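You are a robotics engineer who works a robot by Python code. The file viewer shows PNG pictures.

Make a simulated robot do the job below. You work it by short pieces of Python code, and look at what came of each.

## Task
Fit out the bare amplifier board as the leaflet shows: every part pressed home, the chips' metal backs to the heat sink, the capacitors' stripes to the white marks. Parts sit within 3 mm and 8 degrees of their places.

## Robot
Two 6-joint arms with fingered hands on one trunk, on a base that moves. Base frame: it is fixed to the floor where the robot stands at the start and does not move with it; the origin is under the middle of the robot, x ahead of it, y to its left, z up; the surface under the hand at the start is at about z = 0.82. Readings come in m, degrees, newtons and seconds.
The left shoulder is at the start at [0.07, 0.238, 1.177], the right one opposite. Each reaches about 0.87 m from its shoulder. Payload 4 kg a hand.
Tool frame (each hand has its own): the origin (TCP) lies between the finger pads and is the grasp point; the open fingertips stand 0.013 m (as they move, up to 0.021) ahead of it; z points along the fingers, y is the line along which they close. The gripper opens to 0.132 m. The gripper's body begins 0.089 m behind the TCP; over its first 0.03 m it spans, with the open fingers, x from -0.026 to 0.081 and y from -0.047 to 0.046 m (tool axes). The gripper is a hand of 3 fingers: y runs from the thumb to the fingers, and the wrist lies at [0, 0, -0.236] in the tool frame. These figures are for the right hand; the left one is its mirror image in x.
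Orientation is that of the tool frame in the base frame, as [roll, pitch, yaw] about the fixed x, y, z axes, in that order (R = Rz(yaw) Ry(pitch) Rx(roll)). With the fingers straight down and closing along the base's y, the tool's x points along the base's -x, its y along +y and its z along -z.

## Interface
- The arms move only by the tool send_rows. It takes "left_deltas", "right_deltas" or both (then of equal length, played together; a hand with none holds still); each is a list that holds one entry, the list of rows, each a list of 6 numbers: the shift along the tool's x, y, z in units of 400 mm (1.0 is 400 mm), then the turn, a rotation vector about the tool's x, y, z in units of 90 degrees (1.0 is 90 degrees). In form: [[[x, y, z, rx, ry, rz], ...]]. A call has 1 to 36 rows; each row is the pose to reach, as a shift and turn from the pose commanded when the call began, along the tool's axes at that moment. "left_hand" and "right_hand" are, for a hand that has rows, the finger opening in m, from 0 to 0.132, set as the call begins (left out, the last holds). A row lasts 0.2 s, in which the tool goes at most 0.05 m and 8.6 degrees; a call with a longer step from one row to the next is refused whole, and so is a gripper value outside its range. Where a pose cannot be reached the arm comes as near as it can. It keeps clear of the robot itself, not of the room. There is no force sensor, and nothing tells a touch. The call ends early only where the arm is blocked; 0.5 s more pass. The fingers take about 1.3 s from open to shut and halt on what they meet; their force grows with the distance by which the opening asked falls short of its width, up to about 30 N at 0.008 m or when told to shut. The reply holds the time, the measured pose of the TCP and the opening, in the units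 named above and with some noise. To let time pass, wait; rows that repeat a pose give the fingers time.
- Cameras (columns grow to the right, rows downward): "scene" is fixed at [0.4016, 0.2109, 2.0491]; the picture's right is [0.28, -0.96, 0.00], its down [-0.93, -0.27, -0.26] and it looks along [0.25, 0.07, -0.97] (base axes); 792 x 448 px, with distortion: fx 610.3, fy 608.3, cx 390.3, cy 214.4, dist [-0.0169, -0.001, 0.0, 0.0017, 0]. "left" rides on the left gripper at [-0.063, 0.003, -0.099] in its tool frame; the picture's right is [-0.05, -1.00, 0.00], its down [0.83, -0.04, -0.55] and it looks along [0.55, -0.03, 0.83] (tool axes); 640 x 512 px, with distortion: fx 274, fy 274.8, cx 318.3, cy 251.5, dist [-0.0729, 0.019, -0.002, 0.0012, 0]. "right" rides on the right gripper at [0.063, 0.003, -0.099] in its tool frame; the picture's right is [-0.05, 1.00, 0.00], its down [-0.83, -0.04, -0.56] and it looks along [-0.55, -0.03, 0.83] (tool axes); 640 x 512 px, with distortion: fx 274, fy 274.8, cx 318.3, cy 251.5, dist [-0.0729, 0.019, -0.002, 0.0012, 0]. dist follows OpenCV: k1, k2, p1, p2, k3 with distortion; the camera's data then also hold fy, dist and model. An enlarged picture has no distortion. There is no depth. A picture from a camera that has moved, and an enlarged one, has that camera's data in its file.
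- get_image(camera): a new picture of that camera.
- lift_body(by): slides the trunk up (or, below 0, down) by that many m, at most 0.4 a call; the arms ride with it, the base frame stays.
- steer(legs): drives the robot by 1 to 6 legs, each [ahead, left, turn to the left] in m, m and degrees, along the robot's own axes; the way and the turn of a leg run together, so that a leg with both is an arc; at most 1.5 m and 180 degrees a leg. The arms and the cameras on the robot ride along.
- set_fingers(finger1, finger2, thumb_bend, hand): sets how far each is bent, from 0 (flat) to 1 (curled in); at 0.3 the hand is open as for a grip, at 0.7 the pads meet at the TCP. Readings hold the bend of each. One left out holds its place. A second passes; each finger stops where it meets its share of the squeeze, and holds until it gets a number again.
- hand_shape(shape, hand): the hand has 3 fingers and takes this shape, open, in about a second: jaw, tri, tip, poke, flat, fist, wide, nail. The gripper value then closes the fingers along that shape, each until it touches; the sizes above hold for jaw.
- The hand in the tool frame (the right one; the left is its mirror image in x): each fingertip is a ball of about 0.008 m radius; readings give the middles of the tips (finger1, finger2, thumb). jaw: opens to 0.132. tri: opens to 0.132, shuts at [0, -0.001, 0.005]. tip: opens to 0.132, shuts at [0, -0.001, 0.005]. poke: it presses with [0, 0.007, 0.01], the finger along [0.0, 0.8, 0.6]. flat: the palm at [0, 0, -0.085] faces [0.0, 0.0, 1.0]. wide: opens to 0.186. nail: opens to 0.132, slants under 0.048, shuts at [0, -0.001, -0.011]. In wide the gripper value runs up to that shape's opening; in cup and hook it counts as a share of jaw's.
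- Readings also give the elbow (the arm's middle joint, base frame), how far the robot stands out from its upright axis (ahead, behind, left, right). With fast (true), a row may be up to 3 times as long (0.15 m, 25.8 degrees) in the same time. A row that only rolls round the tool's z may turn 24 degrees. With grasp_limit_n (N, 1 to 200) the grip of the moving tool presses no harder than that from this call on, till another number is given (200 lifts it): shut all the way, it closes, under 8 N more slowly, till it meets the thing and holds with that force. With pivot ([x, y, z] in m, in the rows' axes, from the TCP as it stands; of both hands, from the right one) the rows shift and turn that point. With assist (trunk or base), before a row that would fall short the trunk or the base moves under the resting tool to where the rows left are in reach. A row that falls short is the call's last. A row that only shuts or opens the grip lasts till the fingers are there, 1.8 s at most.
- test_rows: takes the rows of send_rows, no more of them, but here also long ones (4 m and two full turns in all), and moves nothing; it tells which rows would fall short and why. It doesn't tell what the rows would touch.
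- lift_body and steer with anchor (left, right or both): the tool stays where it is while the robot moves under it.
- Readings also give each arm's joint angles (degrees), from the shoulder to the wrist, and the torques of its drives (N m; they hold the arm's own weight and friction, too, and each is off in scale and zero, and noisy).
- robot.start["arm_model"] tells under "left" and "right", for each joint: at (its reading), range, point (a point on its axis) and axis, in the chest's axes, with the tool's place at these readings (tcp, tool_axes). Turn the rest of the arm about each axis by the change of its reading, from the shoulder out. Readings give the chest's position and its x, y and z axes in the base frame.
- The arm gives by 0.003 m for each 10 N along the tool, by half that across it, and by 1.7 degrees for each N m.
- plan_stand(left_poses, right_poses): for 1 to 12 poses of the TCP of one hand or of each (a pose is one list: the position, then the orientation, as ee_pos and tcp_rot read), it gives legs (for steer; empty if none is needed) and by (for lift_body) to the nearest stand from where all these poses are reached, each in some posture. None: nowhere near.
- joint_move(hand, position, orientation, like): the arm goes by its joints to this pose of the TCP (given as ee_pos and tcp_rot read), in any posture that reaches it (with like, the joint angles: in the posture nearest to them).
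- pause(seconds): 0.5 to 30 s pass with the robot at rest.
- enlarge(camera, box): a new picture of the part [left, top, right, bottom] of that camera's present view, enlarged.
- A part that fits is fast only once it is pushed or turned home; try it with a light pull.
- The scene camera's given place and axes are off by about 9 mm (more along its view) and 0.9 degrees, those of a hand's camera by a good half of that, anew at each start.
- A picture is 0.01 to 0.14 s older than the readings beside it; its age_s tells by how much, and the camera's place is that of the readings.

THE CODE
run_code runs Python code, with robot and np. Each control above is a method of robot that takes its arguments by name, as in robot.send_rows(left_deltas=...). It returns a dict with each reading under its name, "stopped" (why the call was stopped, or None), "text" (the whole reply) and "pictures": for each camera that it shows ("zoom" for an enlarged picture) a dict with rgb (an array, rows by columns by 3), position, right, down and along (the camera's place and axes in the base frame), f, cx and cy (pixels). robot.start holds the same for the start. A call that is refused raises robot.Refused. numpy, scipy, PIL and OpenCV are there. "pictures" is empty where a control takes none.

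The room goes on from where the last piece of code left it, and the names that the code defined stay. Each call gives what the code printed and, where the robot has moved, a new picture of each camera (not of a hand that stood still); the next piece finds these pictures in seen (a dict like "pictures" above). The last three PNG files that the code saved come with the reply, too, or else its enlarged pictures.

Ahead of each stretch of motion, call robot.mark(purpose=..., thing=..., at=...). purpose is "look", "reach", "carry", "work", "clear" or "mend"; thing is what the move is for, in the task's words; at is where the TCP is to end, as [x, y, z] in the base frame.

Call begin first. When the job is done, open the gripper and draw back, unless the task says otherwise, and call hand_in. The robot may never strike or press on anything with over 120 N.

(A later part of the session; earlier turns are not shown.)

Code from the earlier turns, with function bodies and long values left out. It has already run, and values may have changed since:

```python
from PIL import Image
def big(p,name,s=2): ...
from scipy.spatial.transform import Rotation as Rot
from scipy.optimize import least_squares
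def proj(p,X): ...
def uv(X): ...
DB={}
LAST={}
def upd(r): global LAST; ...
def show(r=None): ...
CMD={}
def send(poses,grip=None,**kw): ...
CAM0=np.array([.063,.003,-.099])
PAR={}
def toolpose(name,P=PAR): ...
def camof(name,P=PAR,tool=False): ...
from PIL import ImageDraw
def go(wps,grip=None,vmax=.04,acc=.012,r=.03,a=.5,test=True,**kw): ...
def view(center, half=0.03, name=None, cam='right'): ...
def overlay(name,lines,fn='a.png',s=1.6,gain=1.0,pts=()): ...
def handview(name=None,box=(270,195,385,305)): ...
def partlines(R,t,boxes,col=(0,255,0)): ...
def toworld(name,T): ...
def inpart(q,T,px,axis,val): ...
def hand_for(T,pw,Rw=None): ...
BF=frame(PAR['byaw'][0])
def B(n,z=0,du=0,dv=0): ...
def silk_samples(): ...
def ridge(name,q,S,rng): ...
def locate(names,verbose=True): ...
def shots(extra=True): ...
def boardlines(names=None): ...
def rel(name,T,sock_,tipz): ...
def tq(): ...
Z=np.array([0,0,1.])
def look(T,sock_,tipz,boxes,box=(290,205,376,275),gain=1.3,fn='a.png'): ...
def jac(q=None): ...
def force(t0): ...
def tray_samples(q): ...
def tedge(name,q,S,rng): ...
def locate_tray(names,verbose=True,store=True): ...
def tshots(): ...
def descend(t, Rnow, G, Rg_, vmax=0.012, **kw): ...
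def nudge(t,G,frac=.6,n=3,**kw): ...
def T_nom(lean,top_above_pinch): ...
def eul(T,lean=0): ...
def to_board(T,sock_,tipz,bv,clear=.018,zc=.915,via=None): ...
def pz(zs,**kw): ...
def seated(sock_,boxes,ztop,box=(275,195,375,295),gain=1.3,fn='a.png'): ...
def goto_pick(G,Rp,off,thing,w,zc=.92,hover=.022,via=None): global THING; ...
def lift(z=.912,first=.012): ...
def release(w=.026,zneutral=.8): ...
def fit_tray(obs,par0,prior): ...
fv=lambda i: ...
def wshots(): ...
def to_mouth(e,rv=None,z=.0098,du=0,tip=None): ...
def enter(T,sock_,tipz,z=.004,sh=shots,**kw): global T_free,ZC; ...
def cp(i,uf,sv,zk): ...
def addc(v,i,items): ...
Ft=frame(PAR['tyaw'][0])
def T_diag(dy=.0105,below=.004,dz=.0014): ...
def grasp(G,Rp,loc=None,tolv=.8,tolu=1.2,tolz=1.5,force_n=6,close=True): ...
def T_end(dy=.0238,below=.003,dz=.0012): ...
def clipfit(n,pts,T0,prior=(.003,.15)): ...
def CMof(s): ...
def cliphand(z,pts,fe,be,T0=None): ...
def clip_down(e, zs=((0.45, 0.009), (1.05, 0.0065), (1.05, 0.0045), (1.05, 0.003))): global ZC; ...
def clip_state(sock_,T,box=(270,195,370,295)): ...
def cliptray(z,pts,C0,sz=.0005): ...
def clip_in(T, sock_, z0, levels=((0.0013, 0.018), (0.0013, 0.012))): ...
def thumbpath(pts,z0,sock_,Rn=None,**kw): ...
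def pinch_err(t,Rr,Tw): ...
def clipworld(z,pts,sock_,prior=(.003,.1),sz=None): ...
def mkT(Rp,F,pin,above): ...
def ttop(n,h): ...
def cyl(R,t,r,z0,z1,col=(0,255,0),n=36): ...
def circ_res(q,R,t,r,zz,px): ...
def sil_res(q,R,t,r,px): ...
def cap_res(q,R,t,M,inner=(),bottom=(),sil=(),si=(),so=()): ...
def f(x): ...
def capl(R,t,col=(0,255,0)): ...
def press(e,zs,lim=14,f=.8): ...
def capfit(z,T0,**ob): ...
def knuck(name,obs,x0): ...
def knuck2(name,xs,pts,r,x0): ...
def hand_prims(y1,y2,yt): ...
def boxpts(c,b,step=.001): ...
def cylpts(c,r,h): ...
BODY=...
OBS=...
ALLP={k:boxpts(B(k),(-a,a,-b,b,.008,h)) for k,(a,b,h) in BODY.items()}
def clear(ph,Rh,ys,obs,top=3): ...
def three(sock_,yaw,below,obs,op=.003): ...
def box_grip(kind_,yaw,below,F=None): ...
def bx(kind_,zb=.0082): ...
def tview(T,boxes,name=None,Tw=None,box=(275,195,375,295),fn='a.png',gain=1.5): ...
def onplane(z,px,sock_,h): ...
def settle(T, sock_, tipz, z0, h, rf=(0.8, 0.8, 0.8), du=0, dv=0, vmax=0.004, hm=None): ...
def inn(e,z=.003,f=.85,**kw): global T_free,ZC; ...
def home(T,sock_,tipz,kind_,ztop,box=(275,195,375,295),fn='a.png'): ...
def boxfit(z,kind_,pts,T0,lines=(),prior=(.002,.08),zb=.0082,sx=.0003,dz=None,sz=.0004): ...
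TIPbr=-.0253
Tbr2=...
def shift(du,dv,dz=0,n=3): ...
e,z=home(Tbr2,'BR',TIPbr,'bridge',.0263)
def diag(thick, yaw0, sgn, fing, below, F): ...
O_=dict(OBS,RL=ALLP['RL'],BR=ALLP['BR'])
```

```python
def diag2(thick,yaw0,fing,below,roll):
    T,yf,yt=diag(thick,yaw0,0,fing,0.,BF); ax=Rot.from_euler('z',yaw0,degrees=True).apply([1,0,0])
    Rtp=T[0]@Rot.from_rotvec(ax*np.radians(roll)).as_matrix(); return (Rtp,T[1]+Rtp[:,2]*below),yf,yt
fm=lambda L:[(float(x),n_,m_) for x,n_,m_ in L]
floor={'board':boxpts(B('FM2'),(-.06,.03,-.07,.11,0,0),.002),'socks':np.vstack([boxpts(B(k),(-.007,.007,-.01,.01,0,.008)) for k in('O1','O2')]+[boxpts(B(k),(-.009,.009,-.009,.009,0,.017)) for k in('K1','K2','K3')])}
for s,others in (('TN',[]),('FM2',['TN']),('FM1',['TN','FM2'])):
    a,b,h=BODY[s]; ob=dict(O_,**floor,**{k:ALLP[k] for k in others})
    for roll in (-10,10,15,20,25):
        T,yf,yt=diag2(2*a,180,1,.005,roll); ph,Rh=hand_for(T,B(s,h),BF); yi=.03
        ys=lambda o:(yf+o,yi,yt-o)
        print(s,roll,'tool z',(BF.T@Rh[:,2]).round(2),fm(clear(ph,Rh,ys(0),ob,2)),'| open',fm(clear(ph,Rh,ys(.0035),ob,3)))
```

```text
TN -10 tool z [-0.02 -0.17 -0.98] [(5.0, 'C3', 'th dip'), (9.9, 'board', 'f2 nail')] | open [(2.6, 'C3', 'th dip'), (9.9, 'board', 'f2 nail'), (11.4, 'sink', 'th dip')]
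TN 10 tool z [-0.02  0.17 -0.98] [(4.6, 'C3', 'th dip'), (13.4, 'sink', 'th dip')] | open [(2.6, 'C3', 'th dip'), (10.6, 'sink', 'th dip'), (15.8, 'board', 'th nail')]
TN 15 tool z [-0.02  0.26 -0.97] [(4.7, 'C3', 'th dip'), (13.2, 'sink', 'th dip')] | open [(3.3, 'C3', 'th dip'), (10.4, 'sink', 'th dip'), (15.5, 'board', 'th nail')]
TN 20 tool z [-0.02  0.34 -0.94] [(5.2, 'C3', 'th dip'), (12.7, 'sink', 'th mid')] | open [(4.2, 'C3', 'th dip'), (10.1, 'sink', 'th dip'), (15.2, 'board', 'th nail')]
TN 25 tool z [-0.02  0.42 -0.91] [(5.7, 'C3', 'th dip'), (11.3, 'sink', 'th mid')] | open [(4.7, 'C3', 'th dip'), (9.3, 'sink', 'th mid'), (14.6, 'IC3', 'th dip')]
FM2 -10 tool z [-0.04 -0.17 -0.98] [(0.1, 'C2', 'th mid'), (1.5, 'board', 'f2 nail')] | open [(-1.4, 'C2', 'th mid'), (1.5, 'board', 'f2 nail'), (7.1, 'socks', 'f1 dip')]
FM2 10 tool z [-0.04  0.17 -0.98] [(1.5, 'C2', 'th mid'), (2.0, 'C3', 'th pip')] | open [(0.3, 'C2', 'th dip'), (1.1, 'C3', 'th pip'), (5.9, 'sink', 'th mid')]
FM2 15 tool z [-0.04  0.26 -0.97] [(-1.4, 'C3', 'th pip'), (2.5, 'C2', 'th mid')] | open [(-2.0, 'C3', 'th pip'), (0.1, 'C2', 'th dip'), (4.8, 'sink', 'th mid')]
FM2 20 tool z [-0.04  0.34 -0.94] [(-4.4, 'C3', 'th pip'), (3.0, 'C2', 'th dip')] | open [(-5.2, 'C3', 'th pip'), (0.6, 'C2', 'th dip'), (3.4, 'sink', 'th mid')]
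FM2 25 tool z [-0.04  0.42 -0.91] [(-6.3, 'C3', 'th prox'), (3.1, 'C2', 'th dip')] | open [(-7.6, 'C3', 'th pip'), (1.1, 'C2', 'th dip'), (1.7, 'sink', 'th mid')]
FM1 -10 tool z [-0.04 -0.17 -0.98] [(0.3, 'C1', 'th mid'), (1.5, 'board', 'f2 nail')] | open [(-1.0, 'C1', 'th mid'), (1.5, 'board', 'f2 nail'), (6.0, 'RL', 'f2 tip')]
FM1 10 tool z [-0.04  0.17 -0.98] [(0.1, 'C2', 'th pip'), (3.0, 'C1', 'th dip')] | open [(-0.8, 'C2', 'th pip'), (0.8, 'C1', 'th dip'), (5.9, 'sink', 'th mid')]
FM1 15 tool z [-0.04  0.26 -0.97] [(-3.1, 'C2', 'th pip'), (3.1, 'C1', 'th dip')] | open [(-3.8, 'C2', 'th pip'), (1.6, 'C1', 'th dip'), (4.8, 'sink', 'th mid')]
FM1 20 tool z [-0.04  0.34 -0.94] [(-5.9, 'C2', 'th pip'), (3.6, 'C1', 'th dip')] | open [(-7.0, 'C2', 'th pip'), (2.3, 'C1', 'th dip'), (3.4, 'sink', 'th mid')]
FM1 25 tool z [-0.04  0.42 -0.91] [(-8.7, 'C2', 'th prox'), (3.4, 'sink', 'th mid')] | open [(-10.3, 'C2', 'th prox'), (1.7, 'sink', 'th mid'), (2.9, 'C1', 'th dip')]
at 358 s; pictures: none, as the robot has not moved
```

```python
for s,others in (('FM2',[]),('FM2',['TN']),('FM2',['TN','FM1']),('FM1',['TN']),('FM1',['TN','FM2'])):
    a,b,h=BODY[s]; ob=dict(O_,**floor,**{k:ALLP[k] for k in others})
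    for yaw0,fing,roll in ((90,2,0),(90,2,-8),(270,1,0)):
        T,yf,yt=diag2(2*b,yaw0,fing,.0045,roll); ph,Rh=hand_for(T,B(s,h),BF); yi=yf+.004
        ys=lambda o:((yf+o,yi,yt-o) if fing==1 else (yi,yf+o,yt-o))
        print(s,others,yaw0,roll,'yaw',round(np.degrees(np.arctan2(Rh[1,0],Rh[0,0]))%360),'z',(BF.T@Rh[:,2]).round(2),fm(clear(ph,Rh,ys(0),ob,2)),'| open',fm(clear(ph,Rh,ys(.0035),ob,3)))
T,yf,yt=diag2(2*.0147,90,2,.005,0); ph,Rh=hand_for(T,B('TN',.0318),BF); print('TN end',fm(clear(ph,Rh,(yf+.004,yf+.004,yt-.004),dict(O_,**floor,FM2=ALLP['FM2']))))
for s,others in (('F3',[]),('F3',['F1']),('F1',['F3']),('F1',[])):
    a,b,h=BODY[s]; ob=dict(O_,**floor,**{k:ALLP[k] for k in others})
    T,yf,yt=diag2(2*b,90,2,.0045,0); ph,Rh=hand_for(T,B(s,h),BF); print(s,others,'end',fm(clear(ph,Rh,(yf+.004,yf+.004,yt-.004),ob)))
    if s=='F1':
        three('F1',0,.005,ob)
        T,yf,yt=diag2(2*a,180,1,.0045,0); ph,Rh=hand_for(T,B(s,h),BF); print(s,others,'face',fm(clear(ph,Rh,(yf+.004,.02,yt-.004),ob)))
z=view(ttop('g2',.015),.02,cam='scene'); big(DB[z],'a.png',1.4)
```

```text
FM2 [] 90 0 yaw 214 z [ 0.    0.04 -1.  ] [(3.0, 'socks', 'f1 tip'), (8.0, 'board', 'f1 nail')] | open [(3.0, 'socks', 'f1 tip'), (8.0, 'board', 'f1 nail'), (17.6, 'C3', 'th pip')]
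FM2 [] 90 -8 yaw 214 z [-0.14  0.04 -0.99] [(4.2, 'socks', 'f1 tip'), (7.8, 'board', 'th nail')] | open [(4.2, 'socks', 'f1 tip'), (7.5, 'board', 'th nail'), (11.2, 'C3', 'th pip')]
FM2 [] 270 0 yaw 349 z [-0.   -0.04 -1.  ] [(4.1, 'socks', 'f2 tip'), (8.0, 'board', 'f2 nail')] | open [(4.1, 'socks', 'f2 tip'), (8.0, 'board', 'f2 nail'), (17.6, 'C1', 'th pip')]
FM2 ['TN'] 90 0 yaw 214 z [ 0.    0.04 -1.  ] [(-1.9, 'TN', 'th dip'), (3.0, 'socks', 'f1 tip')] | open [(-3.3, 'TN', 'th dip'), (3.0, 'socks', 'f1 tip'), (8.0, 'board', 'f1 nail')]
FM2 ['TN'] 90 -8 yaw 214 z [-0.14  0.04 -0.99] [(-1.8, 'TN', 'th dip'), (4.2, 'socks', 'f1 tip')] | open [(-3.5, 'TN', 'th dip'), (4.2, 'socks', 'f1 tip'), (7.5, 'board', 'th nail')]
FM2 ['TN'] 270 0 yaw 349 z [-0.   -0.04 -1.  ] [(-4.7, 'TN', 'f1 dip'), (4.1, 'socks', 'f2 tip')] | open [(-4.7, 'TN', 'f1 dip'), (4.1, 'socks', 'f2 tip'), (8.0, 'board', 'f2 nail')]
FM2 ['TN', 'FM1'] 90 0 yaw 214 z [ 0.    0.04 -1.  ] [(-1.9, 'TN', 'th dip'), (1.8, 'FM1', 'f2 tip')] | open [(-3.3, 'TN', 'th dip'), (0.0, 'FM1', 'f2 tip'), (3.0, 'socks', 'f1 tip')]
FM2 ['TN', 'FM1'] 90 -8 yaw 214 z [-0.14  0.04 -0.99] [(-1.8, 'TN', 'th dip'), (2.2, 'FM1', 'f2 tip')] | open [(-3.5, 'TN', 'th dip'), (0.3, 'FM1', 'f2 tip'), (4.2, 'socks', 'f1 tip')]
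FM2 ['TN', 'FM1'] 270 0 yaw 349 z [-0.   -0.04 -1.  ] [(-4.7, 'TN', 'f1 dip'), (4.1, 'socks', 'f2 tip')] | open [(-4.7, 'TN', 'f1 dip'), (1.6, 'FM1', 'th tip'), (4.1, 'socks', 'f2 tip')]
FM1 ['TN'] 90 0 yaw 214 z [ 0.    0.04 -1.  ] [(0.8, 'RL', 'f2 tip'), (8.0, 'board', 'f1 nail')] | open [(-0.6, 'RL', 'f2 tip'), (8.0, 'board', 'f1 nail'), (8.4, 'socks', 'f1 nail')]
FM1 ['TN'] 90 -8 yaw 214 z [-0.14  0.04 -0.99] [(0.7, 'RL', 'f2 tip'), (7.8, 'board', 'th nail')] | open [(-0.9, 'RL', 'f2 tip'), (7.5, 'board', 'th nail'), (8.8, 'socks', 'f1 nail')]
FM1 ['TN'] 270 0 yaw 349 z [-0.   -0.04 -1.  ] [(3.1, 'RL', 'th tip'), (6.8, 'socks', 'f2 tip')] | open [(0.2, 'RL', 'th tip'), (6.8, 'socks', 'f2 tip'), (8.0, 'board', 'f2 nail')]
FM1 ['TN', 'FM2'] 90 0 yaw 214 z [ 0.    0.04 -1.  ] [(0.8, 'RL', 'f2 tip'), (4.5, 'FM2', 'th tip')] | open [(-0.6, 'RL', 'f2 tip'), (1.6, 'FM2', 'th tip'), (8.0, 'board', 'f1 nail')]
FM1 ['TN', 'FM2'] 90 -8 yaw 214 z [-0.14  0.04 -0.99] [(0.7, 'RL', 'f2 tip'), (4.3, 'FM2', 'th tip')] | open [(-0.9, 'RL', 'f2 tip'), (1.4, 'FM2', 'th tip'), (7.5, 'board', 'th nail')]
FM1 ['TN', 'FM2'] 270 0 yaw 349 z [-0.   -0.04 -1.  ] [(1.8, 'FM2', 'f1 tip'), (3.1, 'RL', 'th tip')] | open [(0.0, 'FM2', 'f1 tip'), (0.2, 'RL', 'th tip'), (6.8, 'socks', 'f2 tip')]
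TN end [(5.5, 'FM2', 'f2 tip'), (6.0, 'socks', 'f1 nail'), (16.8, 'board', 'f1 nail')]
F3 [] end [(7.8, 'board', 'th nail'), (9.9, 'RL', 'th dip'), (10.4, 'socks', 'th tip')]
F3 ['F1'] end [(-4.7, 'F1', 'f1 tip'), (7.8, 'board', 'th nail'), (9.9, 'RL', 'th dip')]
F1 ['F3'] end [(6.1, 'socks', 'th tip'), (7.8, 'board', 'th nail'), (18.8, 'F3', 'th tip')]
F1 0 closed [(np.float64(0.7), 'F3', 'f1 tip'), (np.float64(7.9), 'board', 'f2 nail'), (np.float64(12.5), 'socks', 'f2 tip')] open [(np.float64(-0.9), 'F3', 'f1 tip'), (np.float64(7.9), 'board', 'f2 nail'), (np.float64(12.4), 'socks', 'f2 tip')]
F1 ['F3'] face [(1.9, 'F3', 'th tip'), (12.3, 'board', 'th nail'), (13.5, 'CP2', 'th pip')]
F1 [] end [(6.1, 'socks', 'th tip'), (7.8, 'board', 'th nail'), (38.2, 'RL', 'th dip')]
F1 0 closed [(np.float64(7.9), 'board', 'f2 nail'), (np.float64(12.5), 'socks', 'f2 tip'), (np.float64(16.3), 'CP2', 'f2 mid')] open [(np.float64(7.9), 'board', 'f2 nail'), (np.float64(12.4), 'socks', 'f2 tip'), (np.float64(14.7), 'CP2', 'f2 mid')]
F1 [] face [(12.3, 'board', 'th nail'), (13.5, 'CP2', 'th pip'), (20.8, 'socks', 'th tip')]
at 358 s; pictures: a.png
```

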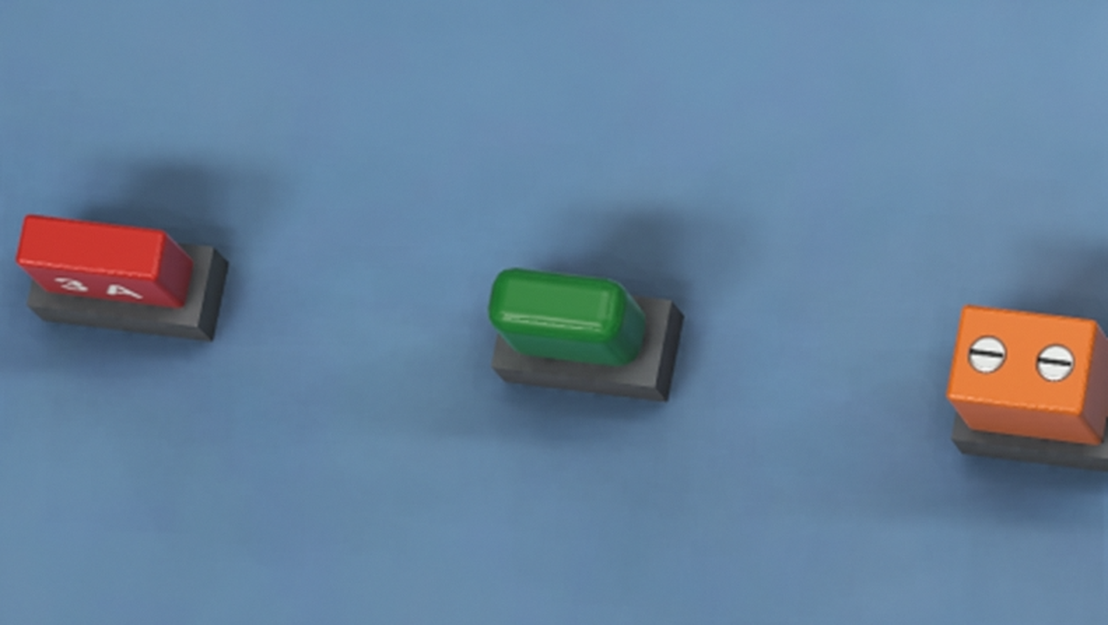

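```python
for s,others in (('FM1',[]),('FM1',['FM2']),('FM2',['FM1']),('FM2',['FM1','TN'])):
    a,b,h=BODY[s]; ob=dict(O_,**floor,**{k:ALLP[k] for k in others})
    for yaw0,fing,roll,bl in ((90,1,15,.004),(90,1,25,.004),(90,1,35,.004),(90,2,-25,.004)):
        T,yf,yt=diag2(2*b,yaw0,fing,bl,roll); ph,Rh=hand_for(T,B(s,h),BF); yi=yf+.004
        ys=lambda o:((yf+o,yi,yt-o) if fing==1 else (yi,yf+o,yt-o))
        print(s,others,fing,roll,'yaw',round(np.degrees(np.arctan2(Rh[1,0],Rh[0,0]))%360),fm(clear(ph,Rh,ys(0),ob,2)),'| open',fm(clear(ph,Rh,ys(.003),ob,3)))
for roll in (0,15,25):
    T,yf,yt=diag2(2*.0147,90,1,.005,roll); ph,Rh=hand_for(T,B('TN',.0318),BF); print('TN end',roll,fm(clear(ph,Rh,(yf+.004,yf+.004,yt-.004),dict(O_,**floor,FM2=ALLP['FM2']))))
for s,others in (('F3',[]),('F3',['F1']),('F1',['F3']),('F1',[])):
    a,b,h=BODY[s]; ob=dict(O_,**floor,**{k:ALLP[k] for k in others})
    for roll in (0,15,25):
        T,yf,yt=diag2(2*b,90,1,.0045,roll); ph,Rh=hand_for(T,B(s,h),BF); print(s,others,'end',roll,fm(clear(ph,Rh,(yf+.004,yf+.01,yt-.004),ob)))
```

```text
FM1 [] 1 15 yaw 168 [(1.1, 'RL', 'f1 tip'), (5.5, 'C1', 'f2 tip')] | open [(-0.4, 'RL', 'f1 tip'), (5.5, 'C1', 'f2 tip'), (7.7, 'board', 'th nail')]
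FM1 [] 1 25 yaw 167 [(1.1, 'RL', 'f1 tip'), (6.8, 'C1', 'f2 tip')] | open [(-0.3, 'RL', 'f1 tip'), (6.8, 'C1', 'f2 tip'), (7.5, 'board', 'th nail')]
FM1 [] 1 35 yaw 165 [(1.0, 'RL', 'f1 tip'), (8.2, 'C1', 'f2 nail')] | open [(-0.4, 'RL', 'f1 tip'), (7.5, 'board', 'th nail'), (8.2, 'C1', 'f2 nail')]
FM1 [] 2 -25 yaw 216 [(-1.1, 'C2', 'th pip'), (0.4, 'RL', 'f2 dip')] | open [(-1.5, 'C2', 'th pip'), (-0.3, 'RL', 'f2 tip'), (7.5, 'board', 'th nail')]
FM1 ['FM2'] 1 15 yaw 168 [(1.1, 'RL', 'f1 tip'), (4.3, 'FM2', 'th tip')] | open [(-0.4, 'RL', 'f1 tip'), (1.8, 'FM2', 'th tip'), (5.5, 'C1', 'f2 tip')]
FM1 ['FM2'] 1 25 yaw 167 [(1.1, 'RL', 'f1 tip'), (4.1, 'FM2', 'th tip')] | open [(-0.3, 'RL', 'f1 tip'), (1.7, 'FM2', 'th tip'), (6.8, 'C1', 'f2 tip')]
FM1 ['FM2'] 1 35 yaw 165 [(1.0, 'RL', 'f1 tip'), (4.1, 'FM2', 'th tip')] | open [(-0.4, 'RL', 'f1 tip'), (1.8, 'FM2', 'th tip'), (7.5, 'board', 'th nail')]
FM1 ['FM2'] 2 -25 yaw 216 [(-1.1, 'C2', 'th pip'), (0.4, 'RL', 'f2 dip')] | open [(-1.5, 'C2', 'th pip'), (-0.3, 'RL', 'f2 tip'), (1.7, 'FM2', 'th tip')]
FM2 ['FM1'] 1 15 yaw 168 [(2.6, 'FM1', 'f1 tip'), (6.5, 'C2', 'f2 tip')] | open [(1.1, 'FM1', 'f1 tip'), (6.5, 'C2', 'f2 tip'), (7.3, 'C1', 'f2 dip')]
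FM2 ['FM1'] 1 25 yaw 167 [(2.2, 'FM1', 'f1 dip'), (7.8, 'C2', 'f2 tip')] | open [(1.2, 'FM1', 'f1 tip'), (7.5, 'board', 'th nail'), (7.8, 'C2', 'f2 tip')]
FM2 ['FM1'] 1 35 yaw 165 [(2.0, 'FM1', 'f1 dip'), (8.2, 'board', 'th nail')] | open [(1.2, 'FM1', 'f1 tip'), (7.5, 'board', 'th nail'), (9.6, 'C2', 'f2 tip')]
FM2 ['FM1'] 2 -25 yaw 216 [(-1.1, 'C3', 'th pip'), (2.2, 'FM1', 'f2 dip')] | open [(-1.5, 'C3', 'th pip'), (1.2, 'FM1', 'f2 tip'), (6.9, 'socks', 'f1 nail')]
FM2 ['FM1', 'TN'] 1 15 yaw 168 [(-1.6, 'TN', 'th dip'), (2.6, 'FM1', 'f1 tip')] | open [(-2.9, 'TN', 'th dip'), (1.1, 'FM1', 'f1 tip'), (6.5, 'C2', 'f2 tip')]
FM2 ['FM1', 'TN'] 1 25 yaw 167 [(-1.1, 'TN', 'th dip'), (2.2, 'FM1', 'f1 dip')] | open [(-1.3, 'TN', 'th dip'), (1.2, 'FM1', 'f1 tip'), (7.5, 'board', 'th nail')]
FM2 ['FM1', 'TN'] 1 35 yaw 165 [(0.3, 'TN', 'th dip'), (2.0, 'FM1', 'f1 dip')] | open [(-0.1, 'TN', 'th dip'), (1.2, 'FM1', 'f1 tip'), (7.5, 'board', 'th nail')]
FM2 ['FM1', 'TN'] 2 -25 yaw 216 [(-1.1, 'C3', 'th pip'), (-1.1, 'TN', 'th dip')] | open [(-1.5, 'C3', 'th pip'), (-1.3, 'TN', 'th dip'), (1.2, 'FM1', 'f2 tip')]
TN end 0 [(0.9, 'C2', 'f2 dip'), (5.5, 'FM2', 'f1 tip'), (5.9, 'sink', 'f2 dip')]
TN end 15 [(5.7, 'FM2', 'f1 tip'), (7.3, 'C2', 'f2 dip'), (9.2, 'C3', 'f2 tip')]
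TN end 25 [(5.8, 'FM2', 'f1 tip'), (10.3, 'C3', 'f2 tip'), (12.6, 'C2', 'f2 dip')]
F3 [] end 0 [(1.7, 'CP2', 'f2 tip'), (7.8, 'board', 'th nail'), (8.5, 'socks', 'th tip')]
F3 [] end 15 [(2.2, 'CP2', 'f2 tip'), (6.9, 'board', 'th nail'), (8.3, 'socks', 'th tip')]
F3 [] end 25 [(3.1, 'CP2', 'f2 tip'), (6.6, 'board', 'th nail'), (8.0, 'socks', 'th tip')]
F3 ['F1'] end 0 [(1.7, 'CP2', 'f2 tip'), (7.8, 'board', 'th nail'), (8.5, 'socks', 'th tip')]
F3 ['F1'] end 15 [(2.2, 'CP2', 'f2 tip'), (6.9, 'board', 'th nail'), (8.3, 'socks', 'th tip')]
F3 ['F1'] end 25 [(3.1, 'CP2', 'f2 tip'), (6.6, 'board', 'th nail'), (8.0, 'socks', 'th tip')]
F1 ['F3'] end 0 [(-0.9, 'F3', 'f2 tip'), (7.1, 'socks', 'th tip'), (7.8, 'board', 'th nail')]
F1 ['F3'] end 15 [(-0.5, 'F3', 'f2 tip'), (6.5, 'socks', 'th nail'), (6.9, 'board', 'th nail')]
F1 ['F3'] end 25 [(2.0, 'F3', 'f2 tip'), (6.4, 'socks', 'th nail'), (6.6, 'board', 'th nail')]
F1 [] end 0 [(7.1, 'socks', 'th tip'), (7.8, 'board', 'th nail'), (25.2, 'CP2', 'f2 dip')]
F1 [] end 15 [(6.5, 'socks', 'th nail'), (6.9, 'board', 'th nail'), (26.3, 'CP2', 'f2 tip')]
F1 [] end 25 [(6.4, 'socks', 'th nail'), (6.6, 'board', 'th nail'), (27.7, 'CP2', 'f2 tip')]
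at 358 s; pictures: none, as the robot has not moved
```

```python
PAR['b_film']=np.array([.0042,.009,.0227])
def endT(L,below,N=10):
    sink=.0015 if N<8 else .00185; T,yf,yt=diag2(L+.016-2*sink-.0133,90,2,below,0); return T,yf,yt
Tfm,yf,yt=endT(.018,.0038); print(yf,yt)
release(w=.013,zneutral=.8)
Cg=ttop('g2',.0227); G,Rp=hand_for(Tfm,Cg,Ft); print(uv(G),Rot.from_matrix(Rp).as_euler('xyz',degrees=True))
goto_pick(G,Rp,.12,'film capacitor',.025,zc=.945,hover=.02)
t,Rr=locate_tray(tshots()); z=tview(Tfm,bx('film'),Tw=(Ft,Cg),box=(265,175,385,295))
```

```text
0.013111236465533894 -0.014711236465533895
t 359.0 tcp uvz [ 0.8981 -0.0202  0.8601] rot [176.6, -0.2, -77.7] w 0.0104 | base uv [0.1938 0.1599] phi 36.3 chest z 1.3926 | q [22.6, 38.0, 0.0, 50.7, 35.8, -83.8, -168.0]
   err uvz mm [-0.5  0.5  0.4] rot [-0.24  0.17 -0.05]
[0.717  0.453  0.8482] [ 177.9462    0.8856 -146.7689]
t 363.4 tcp uvz [0.7162 0.2808 0.9418] rot [178.1, 0.7, -146.6] w 0.0111 | base uv [0.1938 0.1599] phi 36.3 chest z 1.3932 | q [14.9, -2.7, 0.0, 96.6, -0.8, -110.2, -75.4]
   err uvz mm [-0.8  0.9 -3.2] rot [-0.21  0.11  0.17]
t 365.5 tcp uvz [0.719  0.4569 0.9431] rot [177.9, 0.8, -146.6] w 0.0111 | base uv [0.1927 0.343 ] phi 36.5 chest z 1.3938 | q [14.9, -2.7, 0.0, 96.7, -0.8, -110.2, -75.4]
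t 367.3 tcp uvz [0.7156 0.4525 0.8681] rot [177.9, 0.7, -146.6] w 0.023 | base uv [0.1928 0.3429] phi 36.5 chest z 1.3934 | q [11.9, -2.0, 0.0, 86.9, -0.2, -97.6, -75.3]
   err uvz mm [-1.3 -0.4 -0.1] rot [-0.03  0.19  0.17]
   tray: n 101 rms mm 0.18 d [-0.4  0.9 -0.7] [-0.16  0.1  -0.13] sd [0.11 0.1  0.12] tcp [715.2 453.4 867.4]
at 367 s; pictures: scene, right, left, a.png
```

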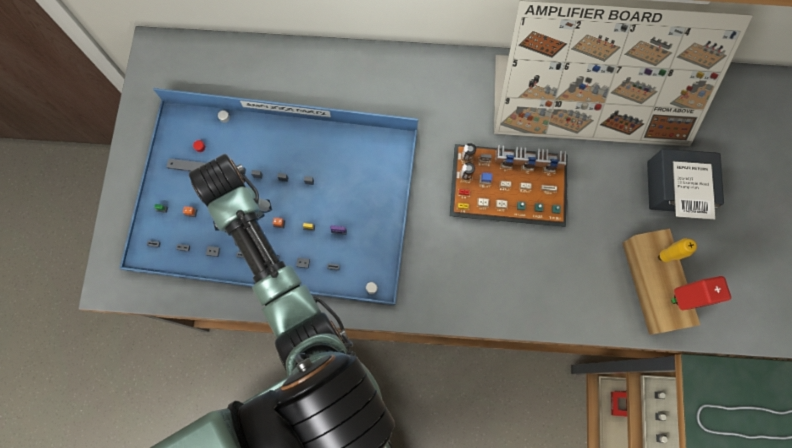

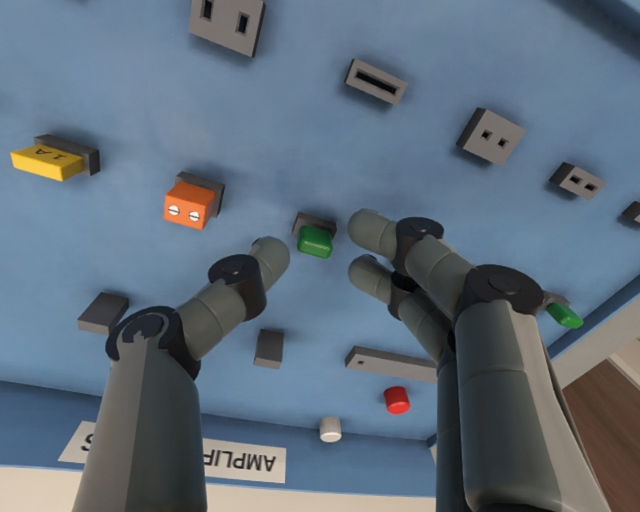

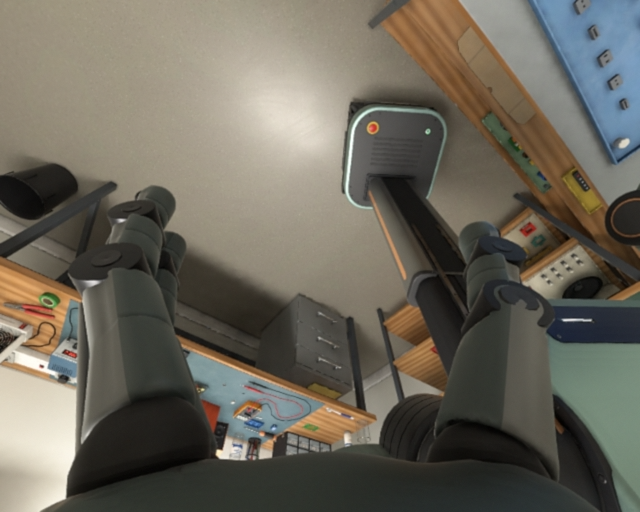

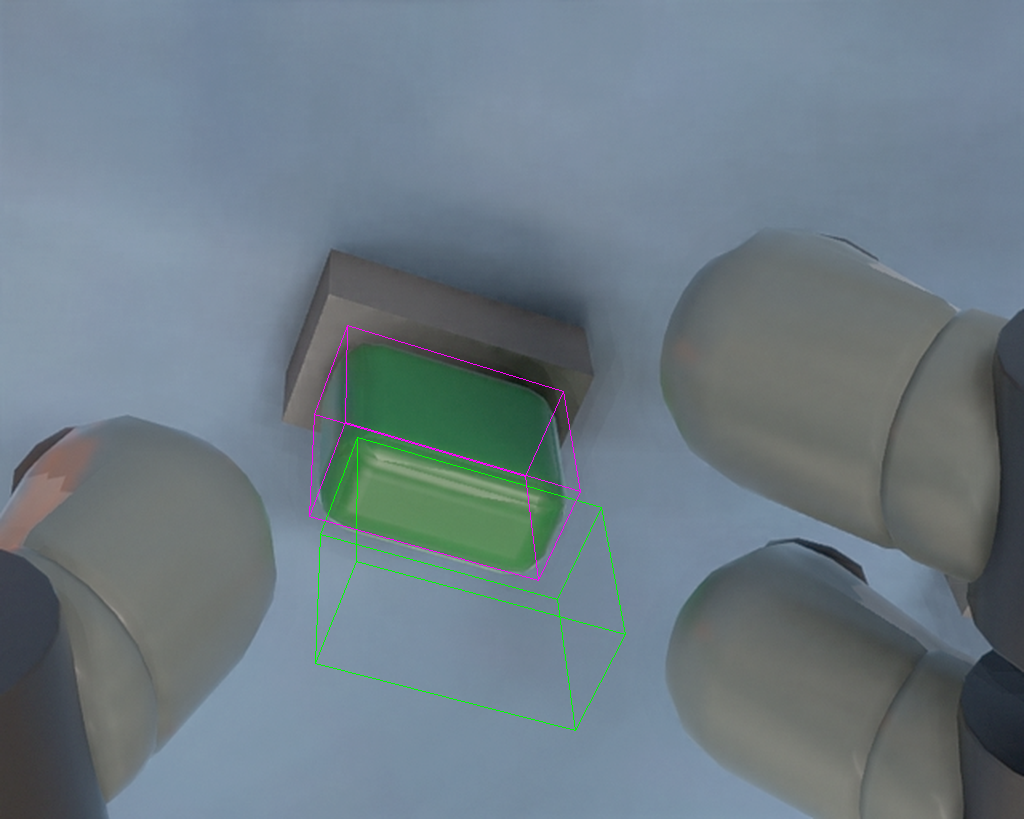

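```python
from scipy.spatial import ConvexHull
from scipy.ndimage import map_coordinates, gaussian_filter
def rb_sil(q,R,t,M,n=90):
    # outline of a rounded box M=(a,b,H,r) (origin top centre): points on it, in the part frame
    a,b,H,r=M; o=R.T@(q['position']-t); C=np.array([[sx*(a-r),sy*(b-r),zz] for sx in(-1,1) for sy in(-1,1) for zz in(-r,-H+r)])
    px=proj(q,C@R.T+t); hv=ConvexHull(px).vertices; out=[]; cen=C.mean(0)
    def nrm(P,Q):
        nn=np.cross(P-o,Q-o); nn/=np.linalg.norm(nn); return nn if nn@(P-cen)>0 else -nn
    for i in range(len(hv)):
        P,Q,S=C[hv[i]],C[hv[(i+1)%len(hv)]],C[hv[(i+2)%len(hv)]]; n1,n2=nrm(P,Q),nrm(Q,S); L=np.linalg.norm(px[hv[i]]-px[hv[(i+1)%len(hv)]])
        for s in np.linspace(0.04,.96,max(2,int(L/9))): out.append((P+(Q-P)*s,n1))
        if r>.0012:
            for s in(.25,.5,.75): m=n1*(1-s)+n2*s; out.append((Q,m/np.linalg.norm(m)))
    return np.array([p for p,_ in out]),np.array([m for _,m in out])
def hand_hides(X,ys):
    # X in the tool frame: hidden by (or close to) a finger as seen from the camera?
    o=CAM0+PAR['mt']; hid=np.zeros(len(X),bool); S=o+(X[:,None,:]-o)*np.linspace(.6,1.06,40)[None,:,None]
    for pr in hand_prims(*ys):
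        a,b=pr[2],(pr[3] if pr[1]=='c' else pr[2]+[1e-6,0,0]); r=pr[4] if pr[1]=='c' else .012
        tt=np.clip((S-a)@(b-a)/((b-a)@(b-a)),0,1); hid|=(np.linalg.norm(S-a-tt[...,None]*(b-a),axis=2)<r+.0009).any(1)
    return hid
def silfit(z,T0,M,col,tool=True,prior=(.002,.002,.002,.06,.06,.06),freeM=None,rngs=(14,7,4),fn='a.png',verbose=True,gain=1.4):
    q=camof(z,tool=tool); im=DB[z]['rgb'].astype(float)+12; ch=im/im.sum(2,keepdims=True); score=gaussian_filter(ch@np.array(col,float),1.0)
    ys=[x[1] for x in LAST['right_fingertips']]; tt,Rr=toolpose(z); x=np.zeros(10); M=np.array(M)
    def TM(x): return T0[0]@Rot.from_rotvec(x[3:6]).as_matrix(),T0[1]+T0[0]@x[:3],M+x[6:]
    pri=np.r_[prior,freeM if freeM is not None else [1e-6]*4]
    for rng in rngs:
        R,t,Mm=TM(x); P,N=rb_sil(q,R,t,Mm); X=(P+N*Mm[3])@R.T+t; keep=~hand_hides(X if tool else (X-tt)@Rr,ys)
        P,N,X=P[keep],N[keep],X[keep]; px=proj(q,X); nn=proj(q,X+(N@R.T)*1e-4)-px; nn/=np.linalg.norm(nn,axis=1)[:,None]; ss=np.arange(-rng,rng+.01,.25); E=[];K=[]
        for i in range(len(px)):
            pp=px[i]+ss[:,None]*nn[i]; v=map_coordinates(score,[pp[:,1],pp[:,0]],order=1,mode='nearest'); g=-np.gradient(v,.25); j=g.argmax()
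            if 0<j<len(ss)-1 and g[j]>.006: E.append(pp[j]); K.append(i)
        E=np.array(E); P,N=P[K],N[K]; S=np.c_[np.sign(P[:,0])*(abs(abs(P[:,0])-(Mm[0]-Mm[3]))<1e-7),np.sign(P[:,1])*(abs(abs(P[:,1])-(Mm[1]-Mm[3]))<1e-7)]; top=abs(P[:,2]+Mm[3])<1e-7; bot=abs(P[:,2]+Mm[2]-Mm[3])<1e-7; nk=nn[K]
        def f(x):
            R,t,M2=TM(x); d=M2-Mm; P2=P+np.c_[S[:,0]*(d[0]-d[3]),S[:,1]*(d[1]-d[3]),top*(-d[3])+bot*(d[3]-d[2])]
            return np.r_[((proj(q,(P2+N*M2[3])@R.T+t)-E)*nk).sum(1)/2.5,x/pri]
        s=least_squares(f,x,loss='soft_l1',f_scale=.5,x_scale=[.001]*3+[.02]*3+[.001]*4); x=s.x
    R,t,Mm=TM(x); P,N=rb_sil(q,R,t,Mm); X=(P+N*Mm[3])@R.T+t; X=X@Rr.T+tt if tool else X
    overlay(z,[(X[i],X[(i+1)%len(X)],(255,255,255)) for i in range(len(X))],fn,gain=gain)
    I=Image.open(fn); D=ImageDraw.Draw(I)
    for e_ in (E+.5)*1.6-.5: D.ellipse([e_[0]-1.5,e_[1]-1.5,e_[0]+1.5,e_[1]+1.5],fill=(255,0,0))
    I.save(fn); sd=np.sqrt(np.diag(np.linalg.inv(s.jac.T@s.jac)))
    if verbose: print('   sil n',len(E),'rms px',round(float(np.sqrt(np.mean(s.fun[:-10]**2))*2.5),2),'shift',(x[:3]*1000).round(1),'turn',np.degrees(x[3:6]).round(1),'sd',(sd[:3]*1000).round(1),np.degrees(sd[3:6]).round(1),'M',(Mm*1000).round(2))
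    if tool and verbose: print('   tips in part',[(R.T@(np.array(p_)-t)*1000).round(1) for p_ in LAST['right_fingertips']])
    silfit.M=Mm; return R,t
GREEN=(-.5,1,-.5); Mfm=(.0043,.0092,.0155,.0025)
Tw=silfit(z,(Ft,ttop('g2',.0235)),Mfm,GREEN,tool=False,prior=(.0002,.0003,.002,.01,.01,.03),freeM=(.0002,.0003,.002,.001))
```

```text
sil n 48 rms px 1.22 shift [ 0.  -0.   0.7] turn [ 0.2  0.  -0. ] sd [0.2 0.1 0.5] [0.6 0.6 0.9] M [ 4.31  8.46 16.08  2.38]
at 367 s; pictures: a.png
```

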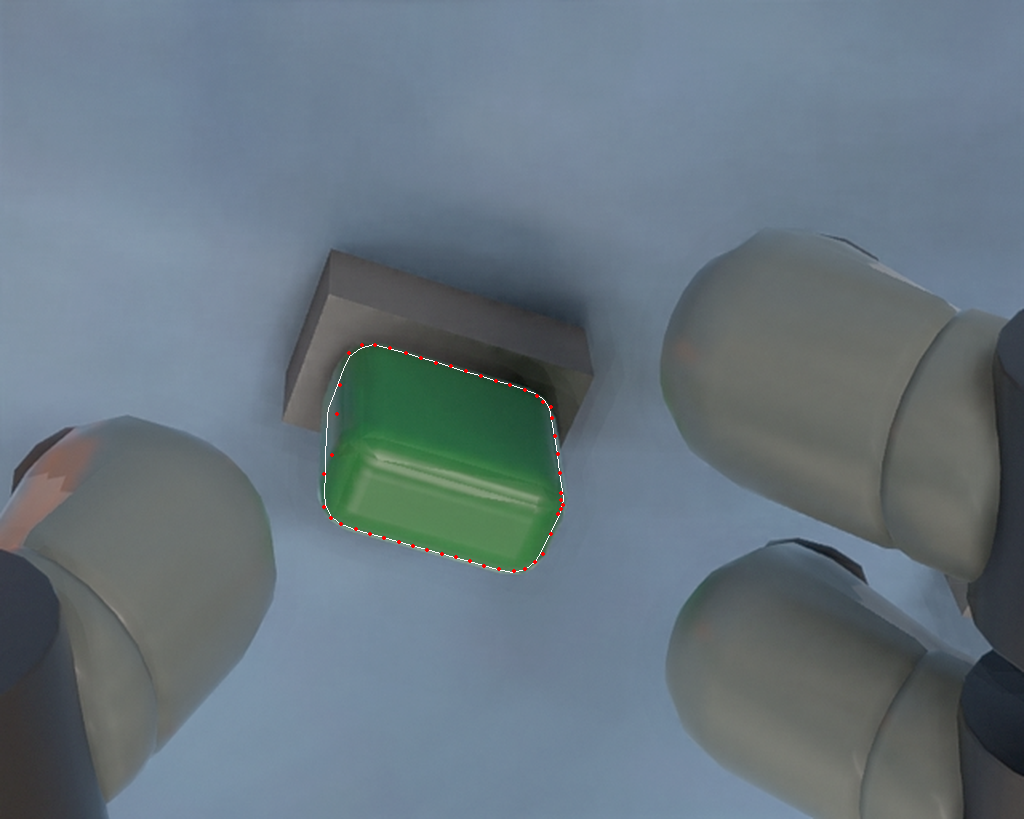

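```python
Mfm=tuple(silfit.M); HF=.0242; PAR['b_film']=np.array([.0043,.0089,HF]); TIPfm=-.0234
for k in('FM1','FM2'): BODY[k]=(.0043,.0089,.0244); ALLP[k]=boxpts(B(k),(-.0043,.0043,-.0085,.0085,.008,.024))
Tfm,yf,yt=endT(.0178,.0045); Cg=ttop('g2',HF); G,Rp=hand_for(Tfm,Cg,Ft)
def descend(G,z0,**kw):
    t,R=toolpose(z0); d=G-t; p=CMD['p']; Rn=CMD['R']
    go([(p+d*[1,1,.35],Rn),(p+d,Rn)],vmax=.008,acc=.003,a=0,r=.004,test=False,**kw)
    t,R=locate_tray(tshots()); e=Ft.T@(t-G)*1000; print('   off',e.round(1)); return e
e=descend(G,z,grasp_limit_n=22)
z=tview(Tfm,bx('film'),Tw=(Ft,Cg),fn='b.png'); T_=silfit(z,Tfm,Mfm,GREEN,prior=(.001,.001,.001,.01,.01,.03))
```

```text
t 368.6 tcp uvz [0.7177 0.4508 0.85  ] rot [177.9, 0.8, -146.6] w 0.023 | base uv [0.1928 0.3429] phi 36.5 chest z 1.3934 | q [12.0, -1.6, 0.0, 83.3, 0.2, -94.1, -75.4]
   err uvz mm [-1.  -1.7  0.1] rot [0.01 0.1  0.17]
   tray: n 79 rms mm 0.15 d [ 0.2  1.7 -1. ] [ 0.    0.07 -0.12] sd [0.08 0.08 0.16] tcp [717.9 452.5 849. ]
   off [ 0.9 -0.5 -0.1]
   sil n 63 rms px 1.25 shift [-1.2  0.2  0.9] turn [ 0.  -0.2  0.1] sd [0.4 0.2 0.6] [0.5 0.6 0.7] M [ 4.31  8.46 16.08  2.38]
   tips in part [array([-23.4,  11.4,  -5. ]), array([-1.6, 20.9, -6.5]), array([  3.3, -21. ,  -6.8])]
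at 369 s; pictures: scene, right, b.png, a.png
```

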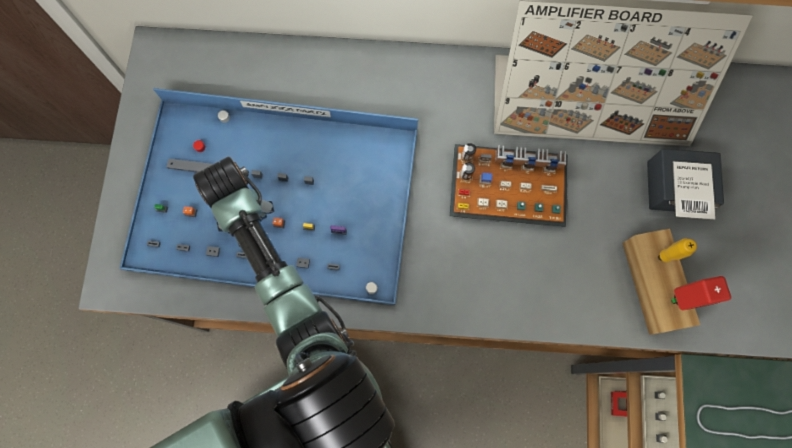

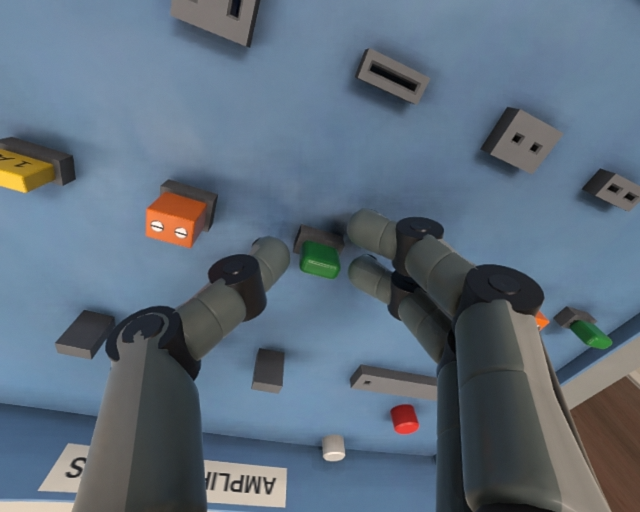

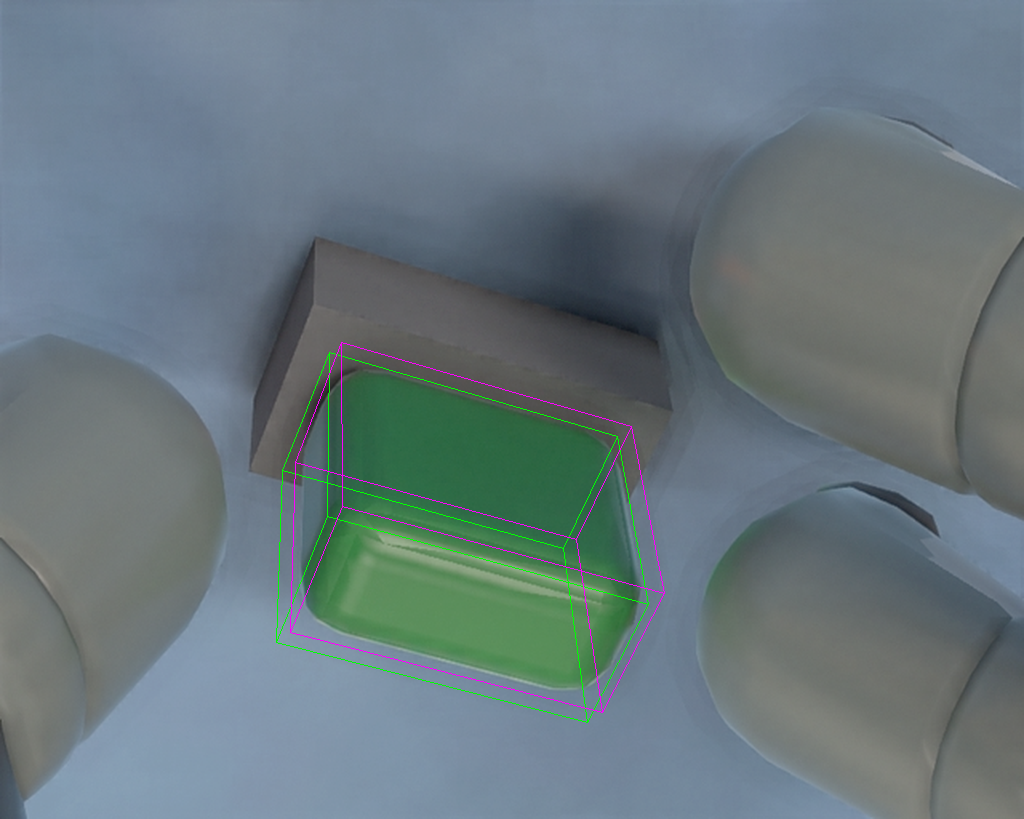

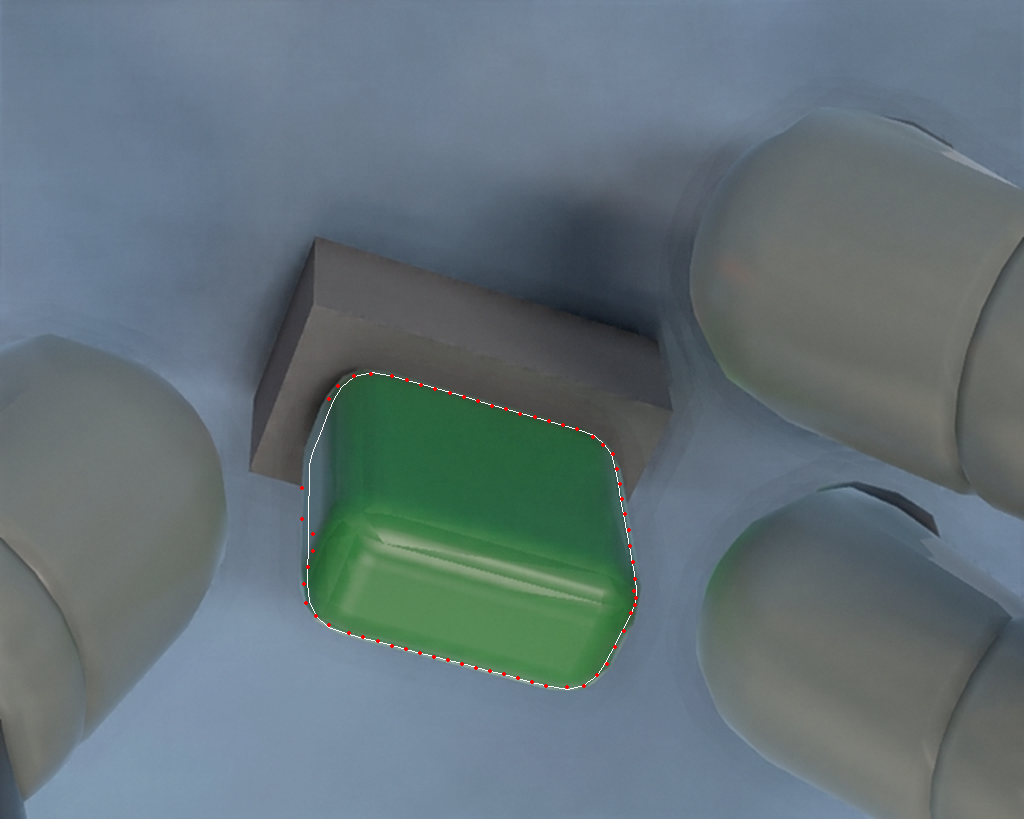

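```python
def tnudge(e,G,f=.85):
    p=CMD['p'].copy(); d=-Ft@e/1000*f; send([(p+d*(k+1)/3,CMD['R']) for k in range(3)])
    t,R=locate_tray(tshots()); e=Ft.T@(t-G)*1000; print('   off',e.round(1)); return e
e=tnudge(e*[1,1,0],G)
if abs(e[0])<.75 and abs(e[1])<1.3:
    upd(robot.set_fingers(finger2=.697,thumb_bend=.688,hand='right')); show(); tq(); print(LAST['right_bend'])
    z=handview(box=(275,195,375,295)); T_=silfit(z,Tfm,Mfm,GREEN,prior=(.001,.001,.0007,.03,.03,.05))
```

```text
t 369.3 tcp uvz [0.7165 0.4514 0.8498] rot [177.9, 0.8, -146.6] w 0.023 | base uv [0.1928 0.3429] phi 36.5 chest z 1.3934 | q [11.9, -1.7, 0.0, 83.6, 0.1, -94.2, -75.4]
   err uvz mm [-1.4 -1.4 -0.1] rot [0.01 0.1  0.17]
   tray: n 80 rms mm 0.14 d [ 0.4  1.2 -0.2] [ 0.01  0.07 -0.12] sd [0.08 0.08 0.16] tcp [716.9 452.6 849.6]
   off [-0.  -0.3  0.5]
t 370.6 tcp uvz [0.7176 0.4512 0.8502] rot [178.0, 0.9, -146.6] w 0.0183 | base uv [0.1928 0.3429] phi 36.5 chest z 1.3934 | q [11.9, -1.7, 0.0, 83.7, 0.2, -94.3, -75.4]
   torques [7.82, -1.6, -0.32, 5.19, 0.1, -0.27, 0.06] tips [[0.0119, 0.0196, 0.0049], [-0.0125, 0.0165, 0.0081], [0.0003, -0.0119, 0.0044]]
[0.63, 0.64, 0.68]
   sil n 39 rms px 1.05 shift [-0.5  1.5 -0. ] turn [-1.4  0.1  1.5] sd [0.5 0.6 0.6] [2.6 0.9 1.8] M [ 4.31  8.46 16.08  2.38]
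   tips in part [array([-23.8,  10.8,  -3.9]), array([-0. , 17.3, -6.7]), array([ -1.2, -14. ,  -5. ])]
at 371 s; pictures: scene, right, a.png
```

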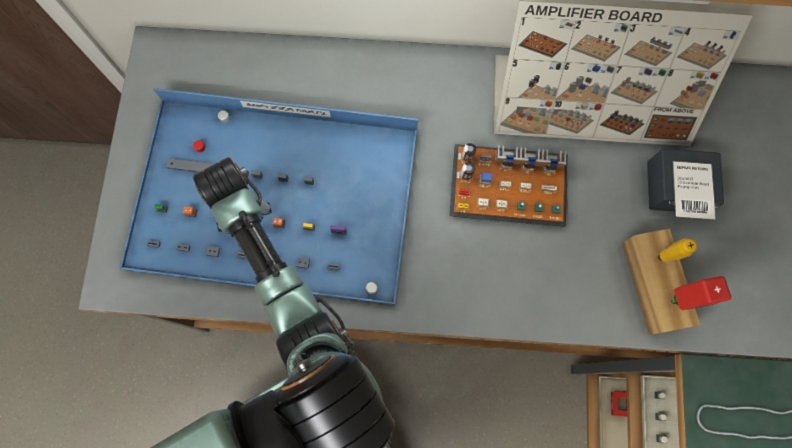

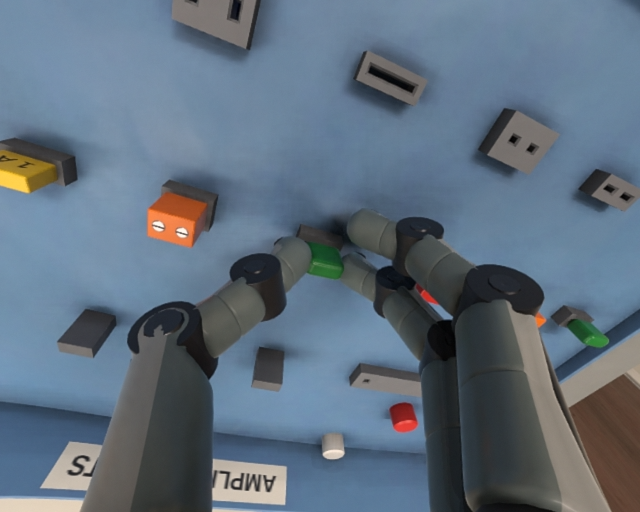

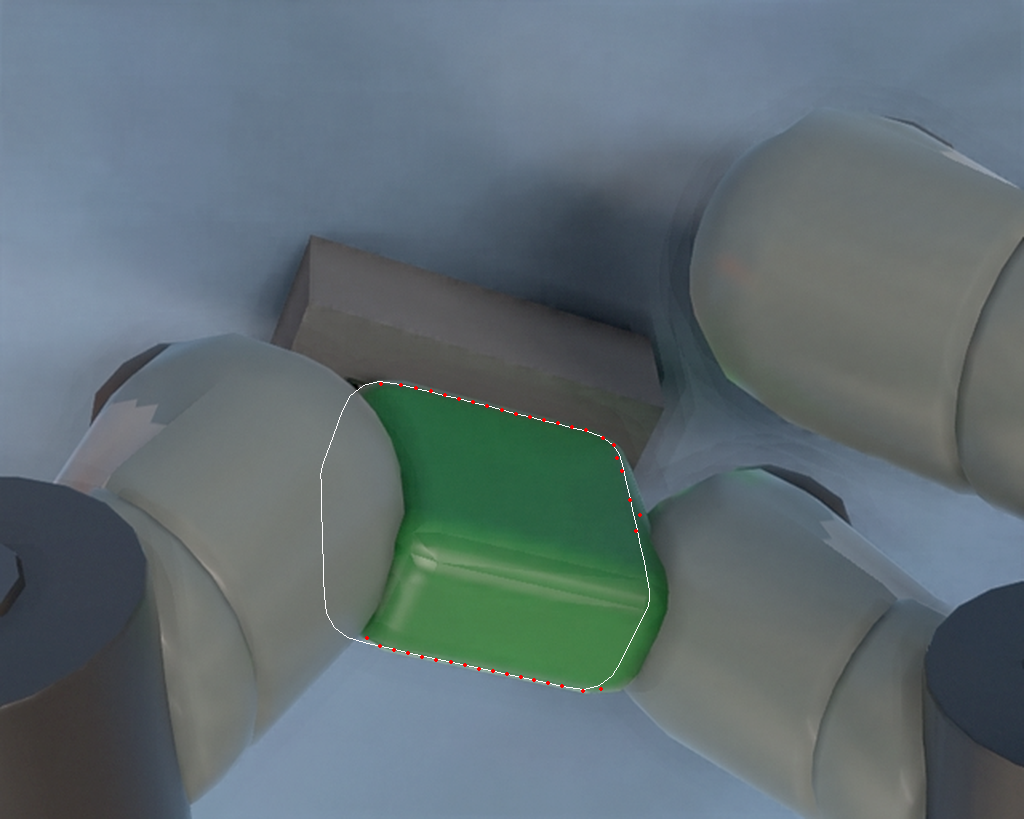

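```python
upd(robot.set_fingers(finger2=.697,thumb_bend=.672,hand='right')); show(); tq(); print(LAST['right_bend'])
z=handview(box=(275,195,375,295)); T_=silfit(z,Tfm,Mfm,GREEN,prior=(.001,.002,.0007,.1,.03,.05))
```

```text
t 372.5 tcp uvz [0.7161 0.4517 0.8499] rot [178.1, 0.8, -146.7] w 0.0188 | base uv [0.1928 0.3429] phi 36.5 chest z 1.3934 | q [11.9, -1.9, 0.0, 83.6, -0.2, -94.2, -75.3]
   torques [10.27, -3.47, -0.32, 5.79, 0.6, 0.15, 0.07] tips [[0.0119, 0.0196, 0.0049], [-0.0122, 0.0161, 0.0064], [0.0, -0.012, 0.003]]
[0.63, 0.65, 0.67]
   sil n 36 rms px 0.58 shift [0.2 3.  0. ] turn [-5.2 -1.5  0.4] sd [0.5 0.7 0.6] [3.  0.9 1.8] M [ 4.31  8.46 16.08  2.38]
   tips in part [array([-24.8,   9.1,  -2.7]), array([-1.3, 15.5, -4. ]), array([ -1.5, -15.3,  -4.6])]
at 373 s; pictures: scene, a.png
```

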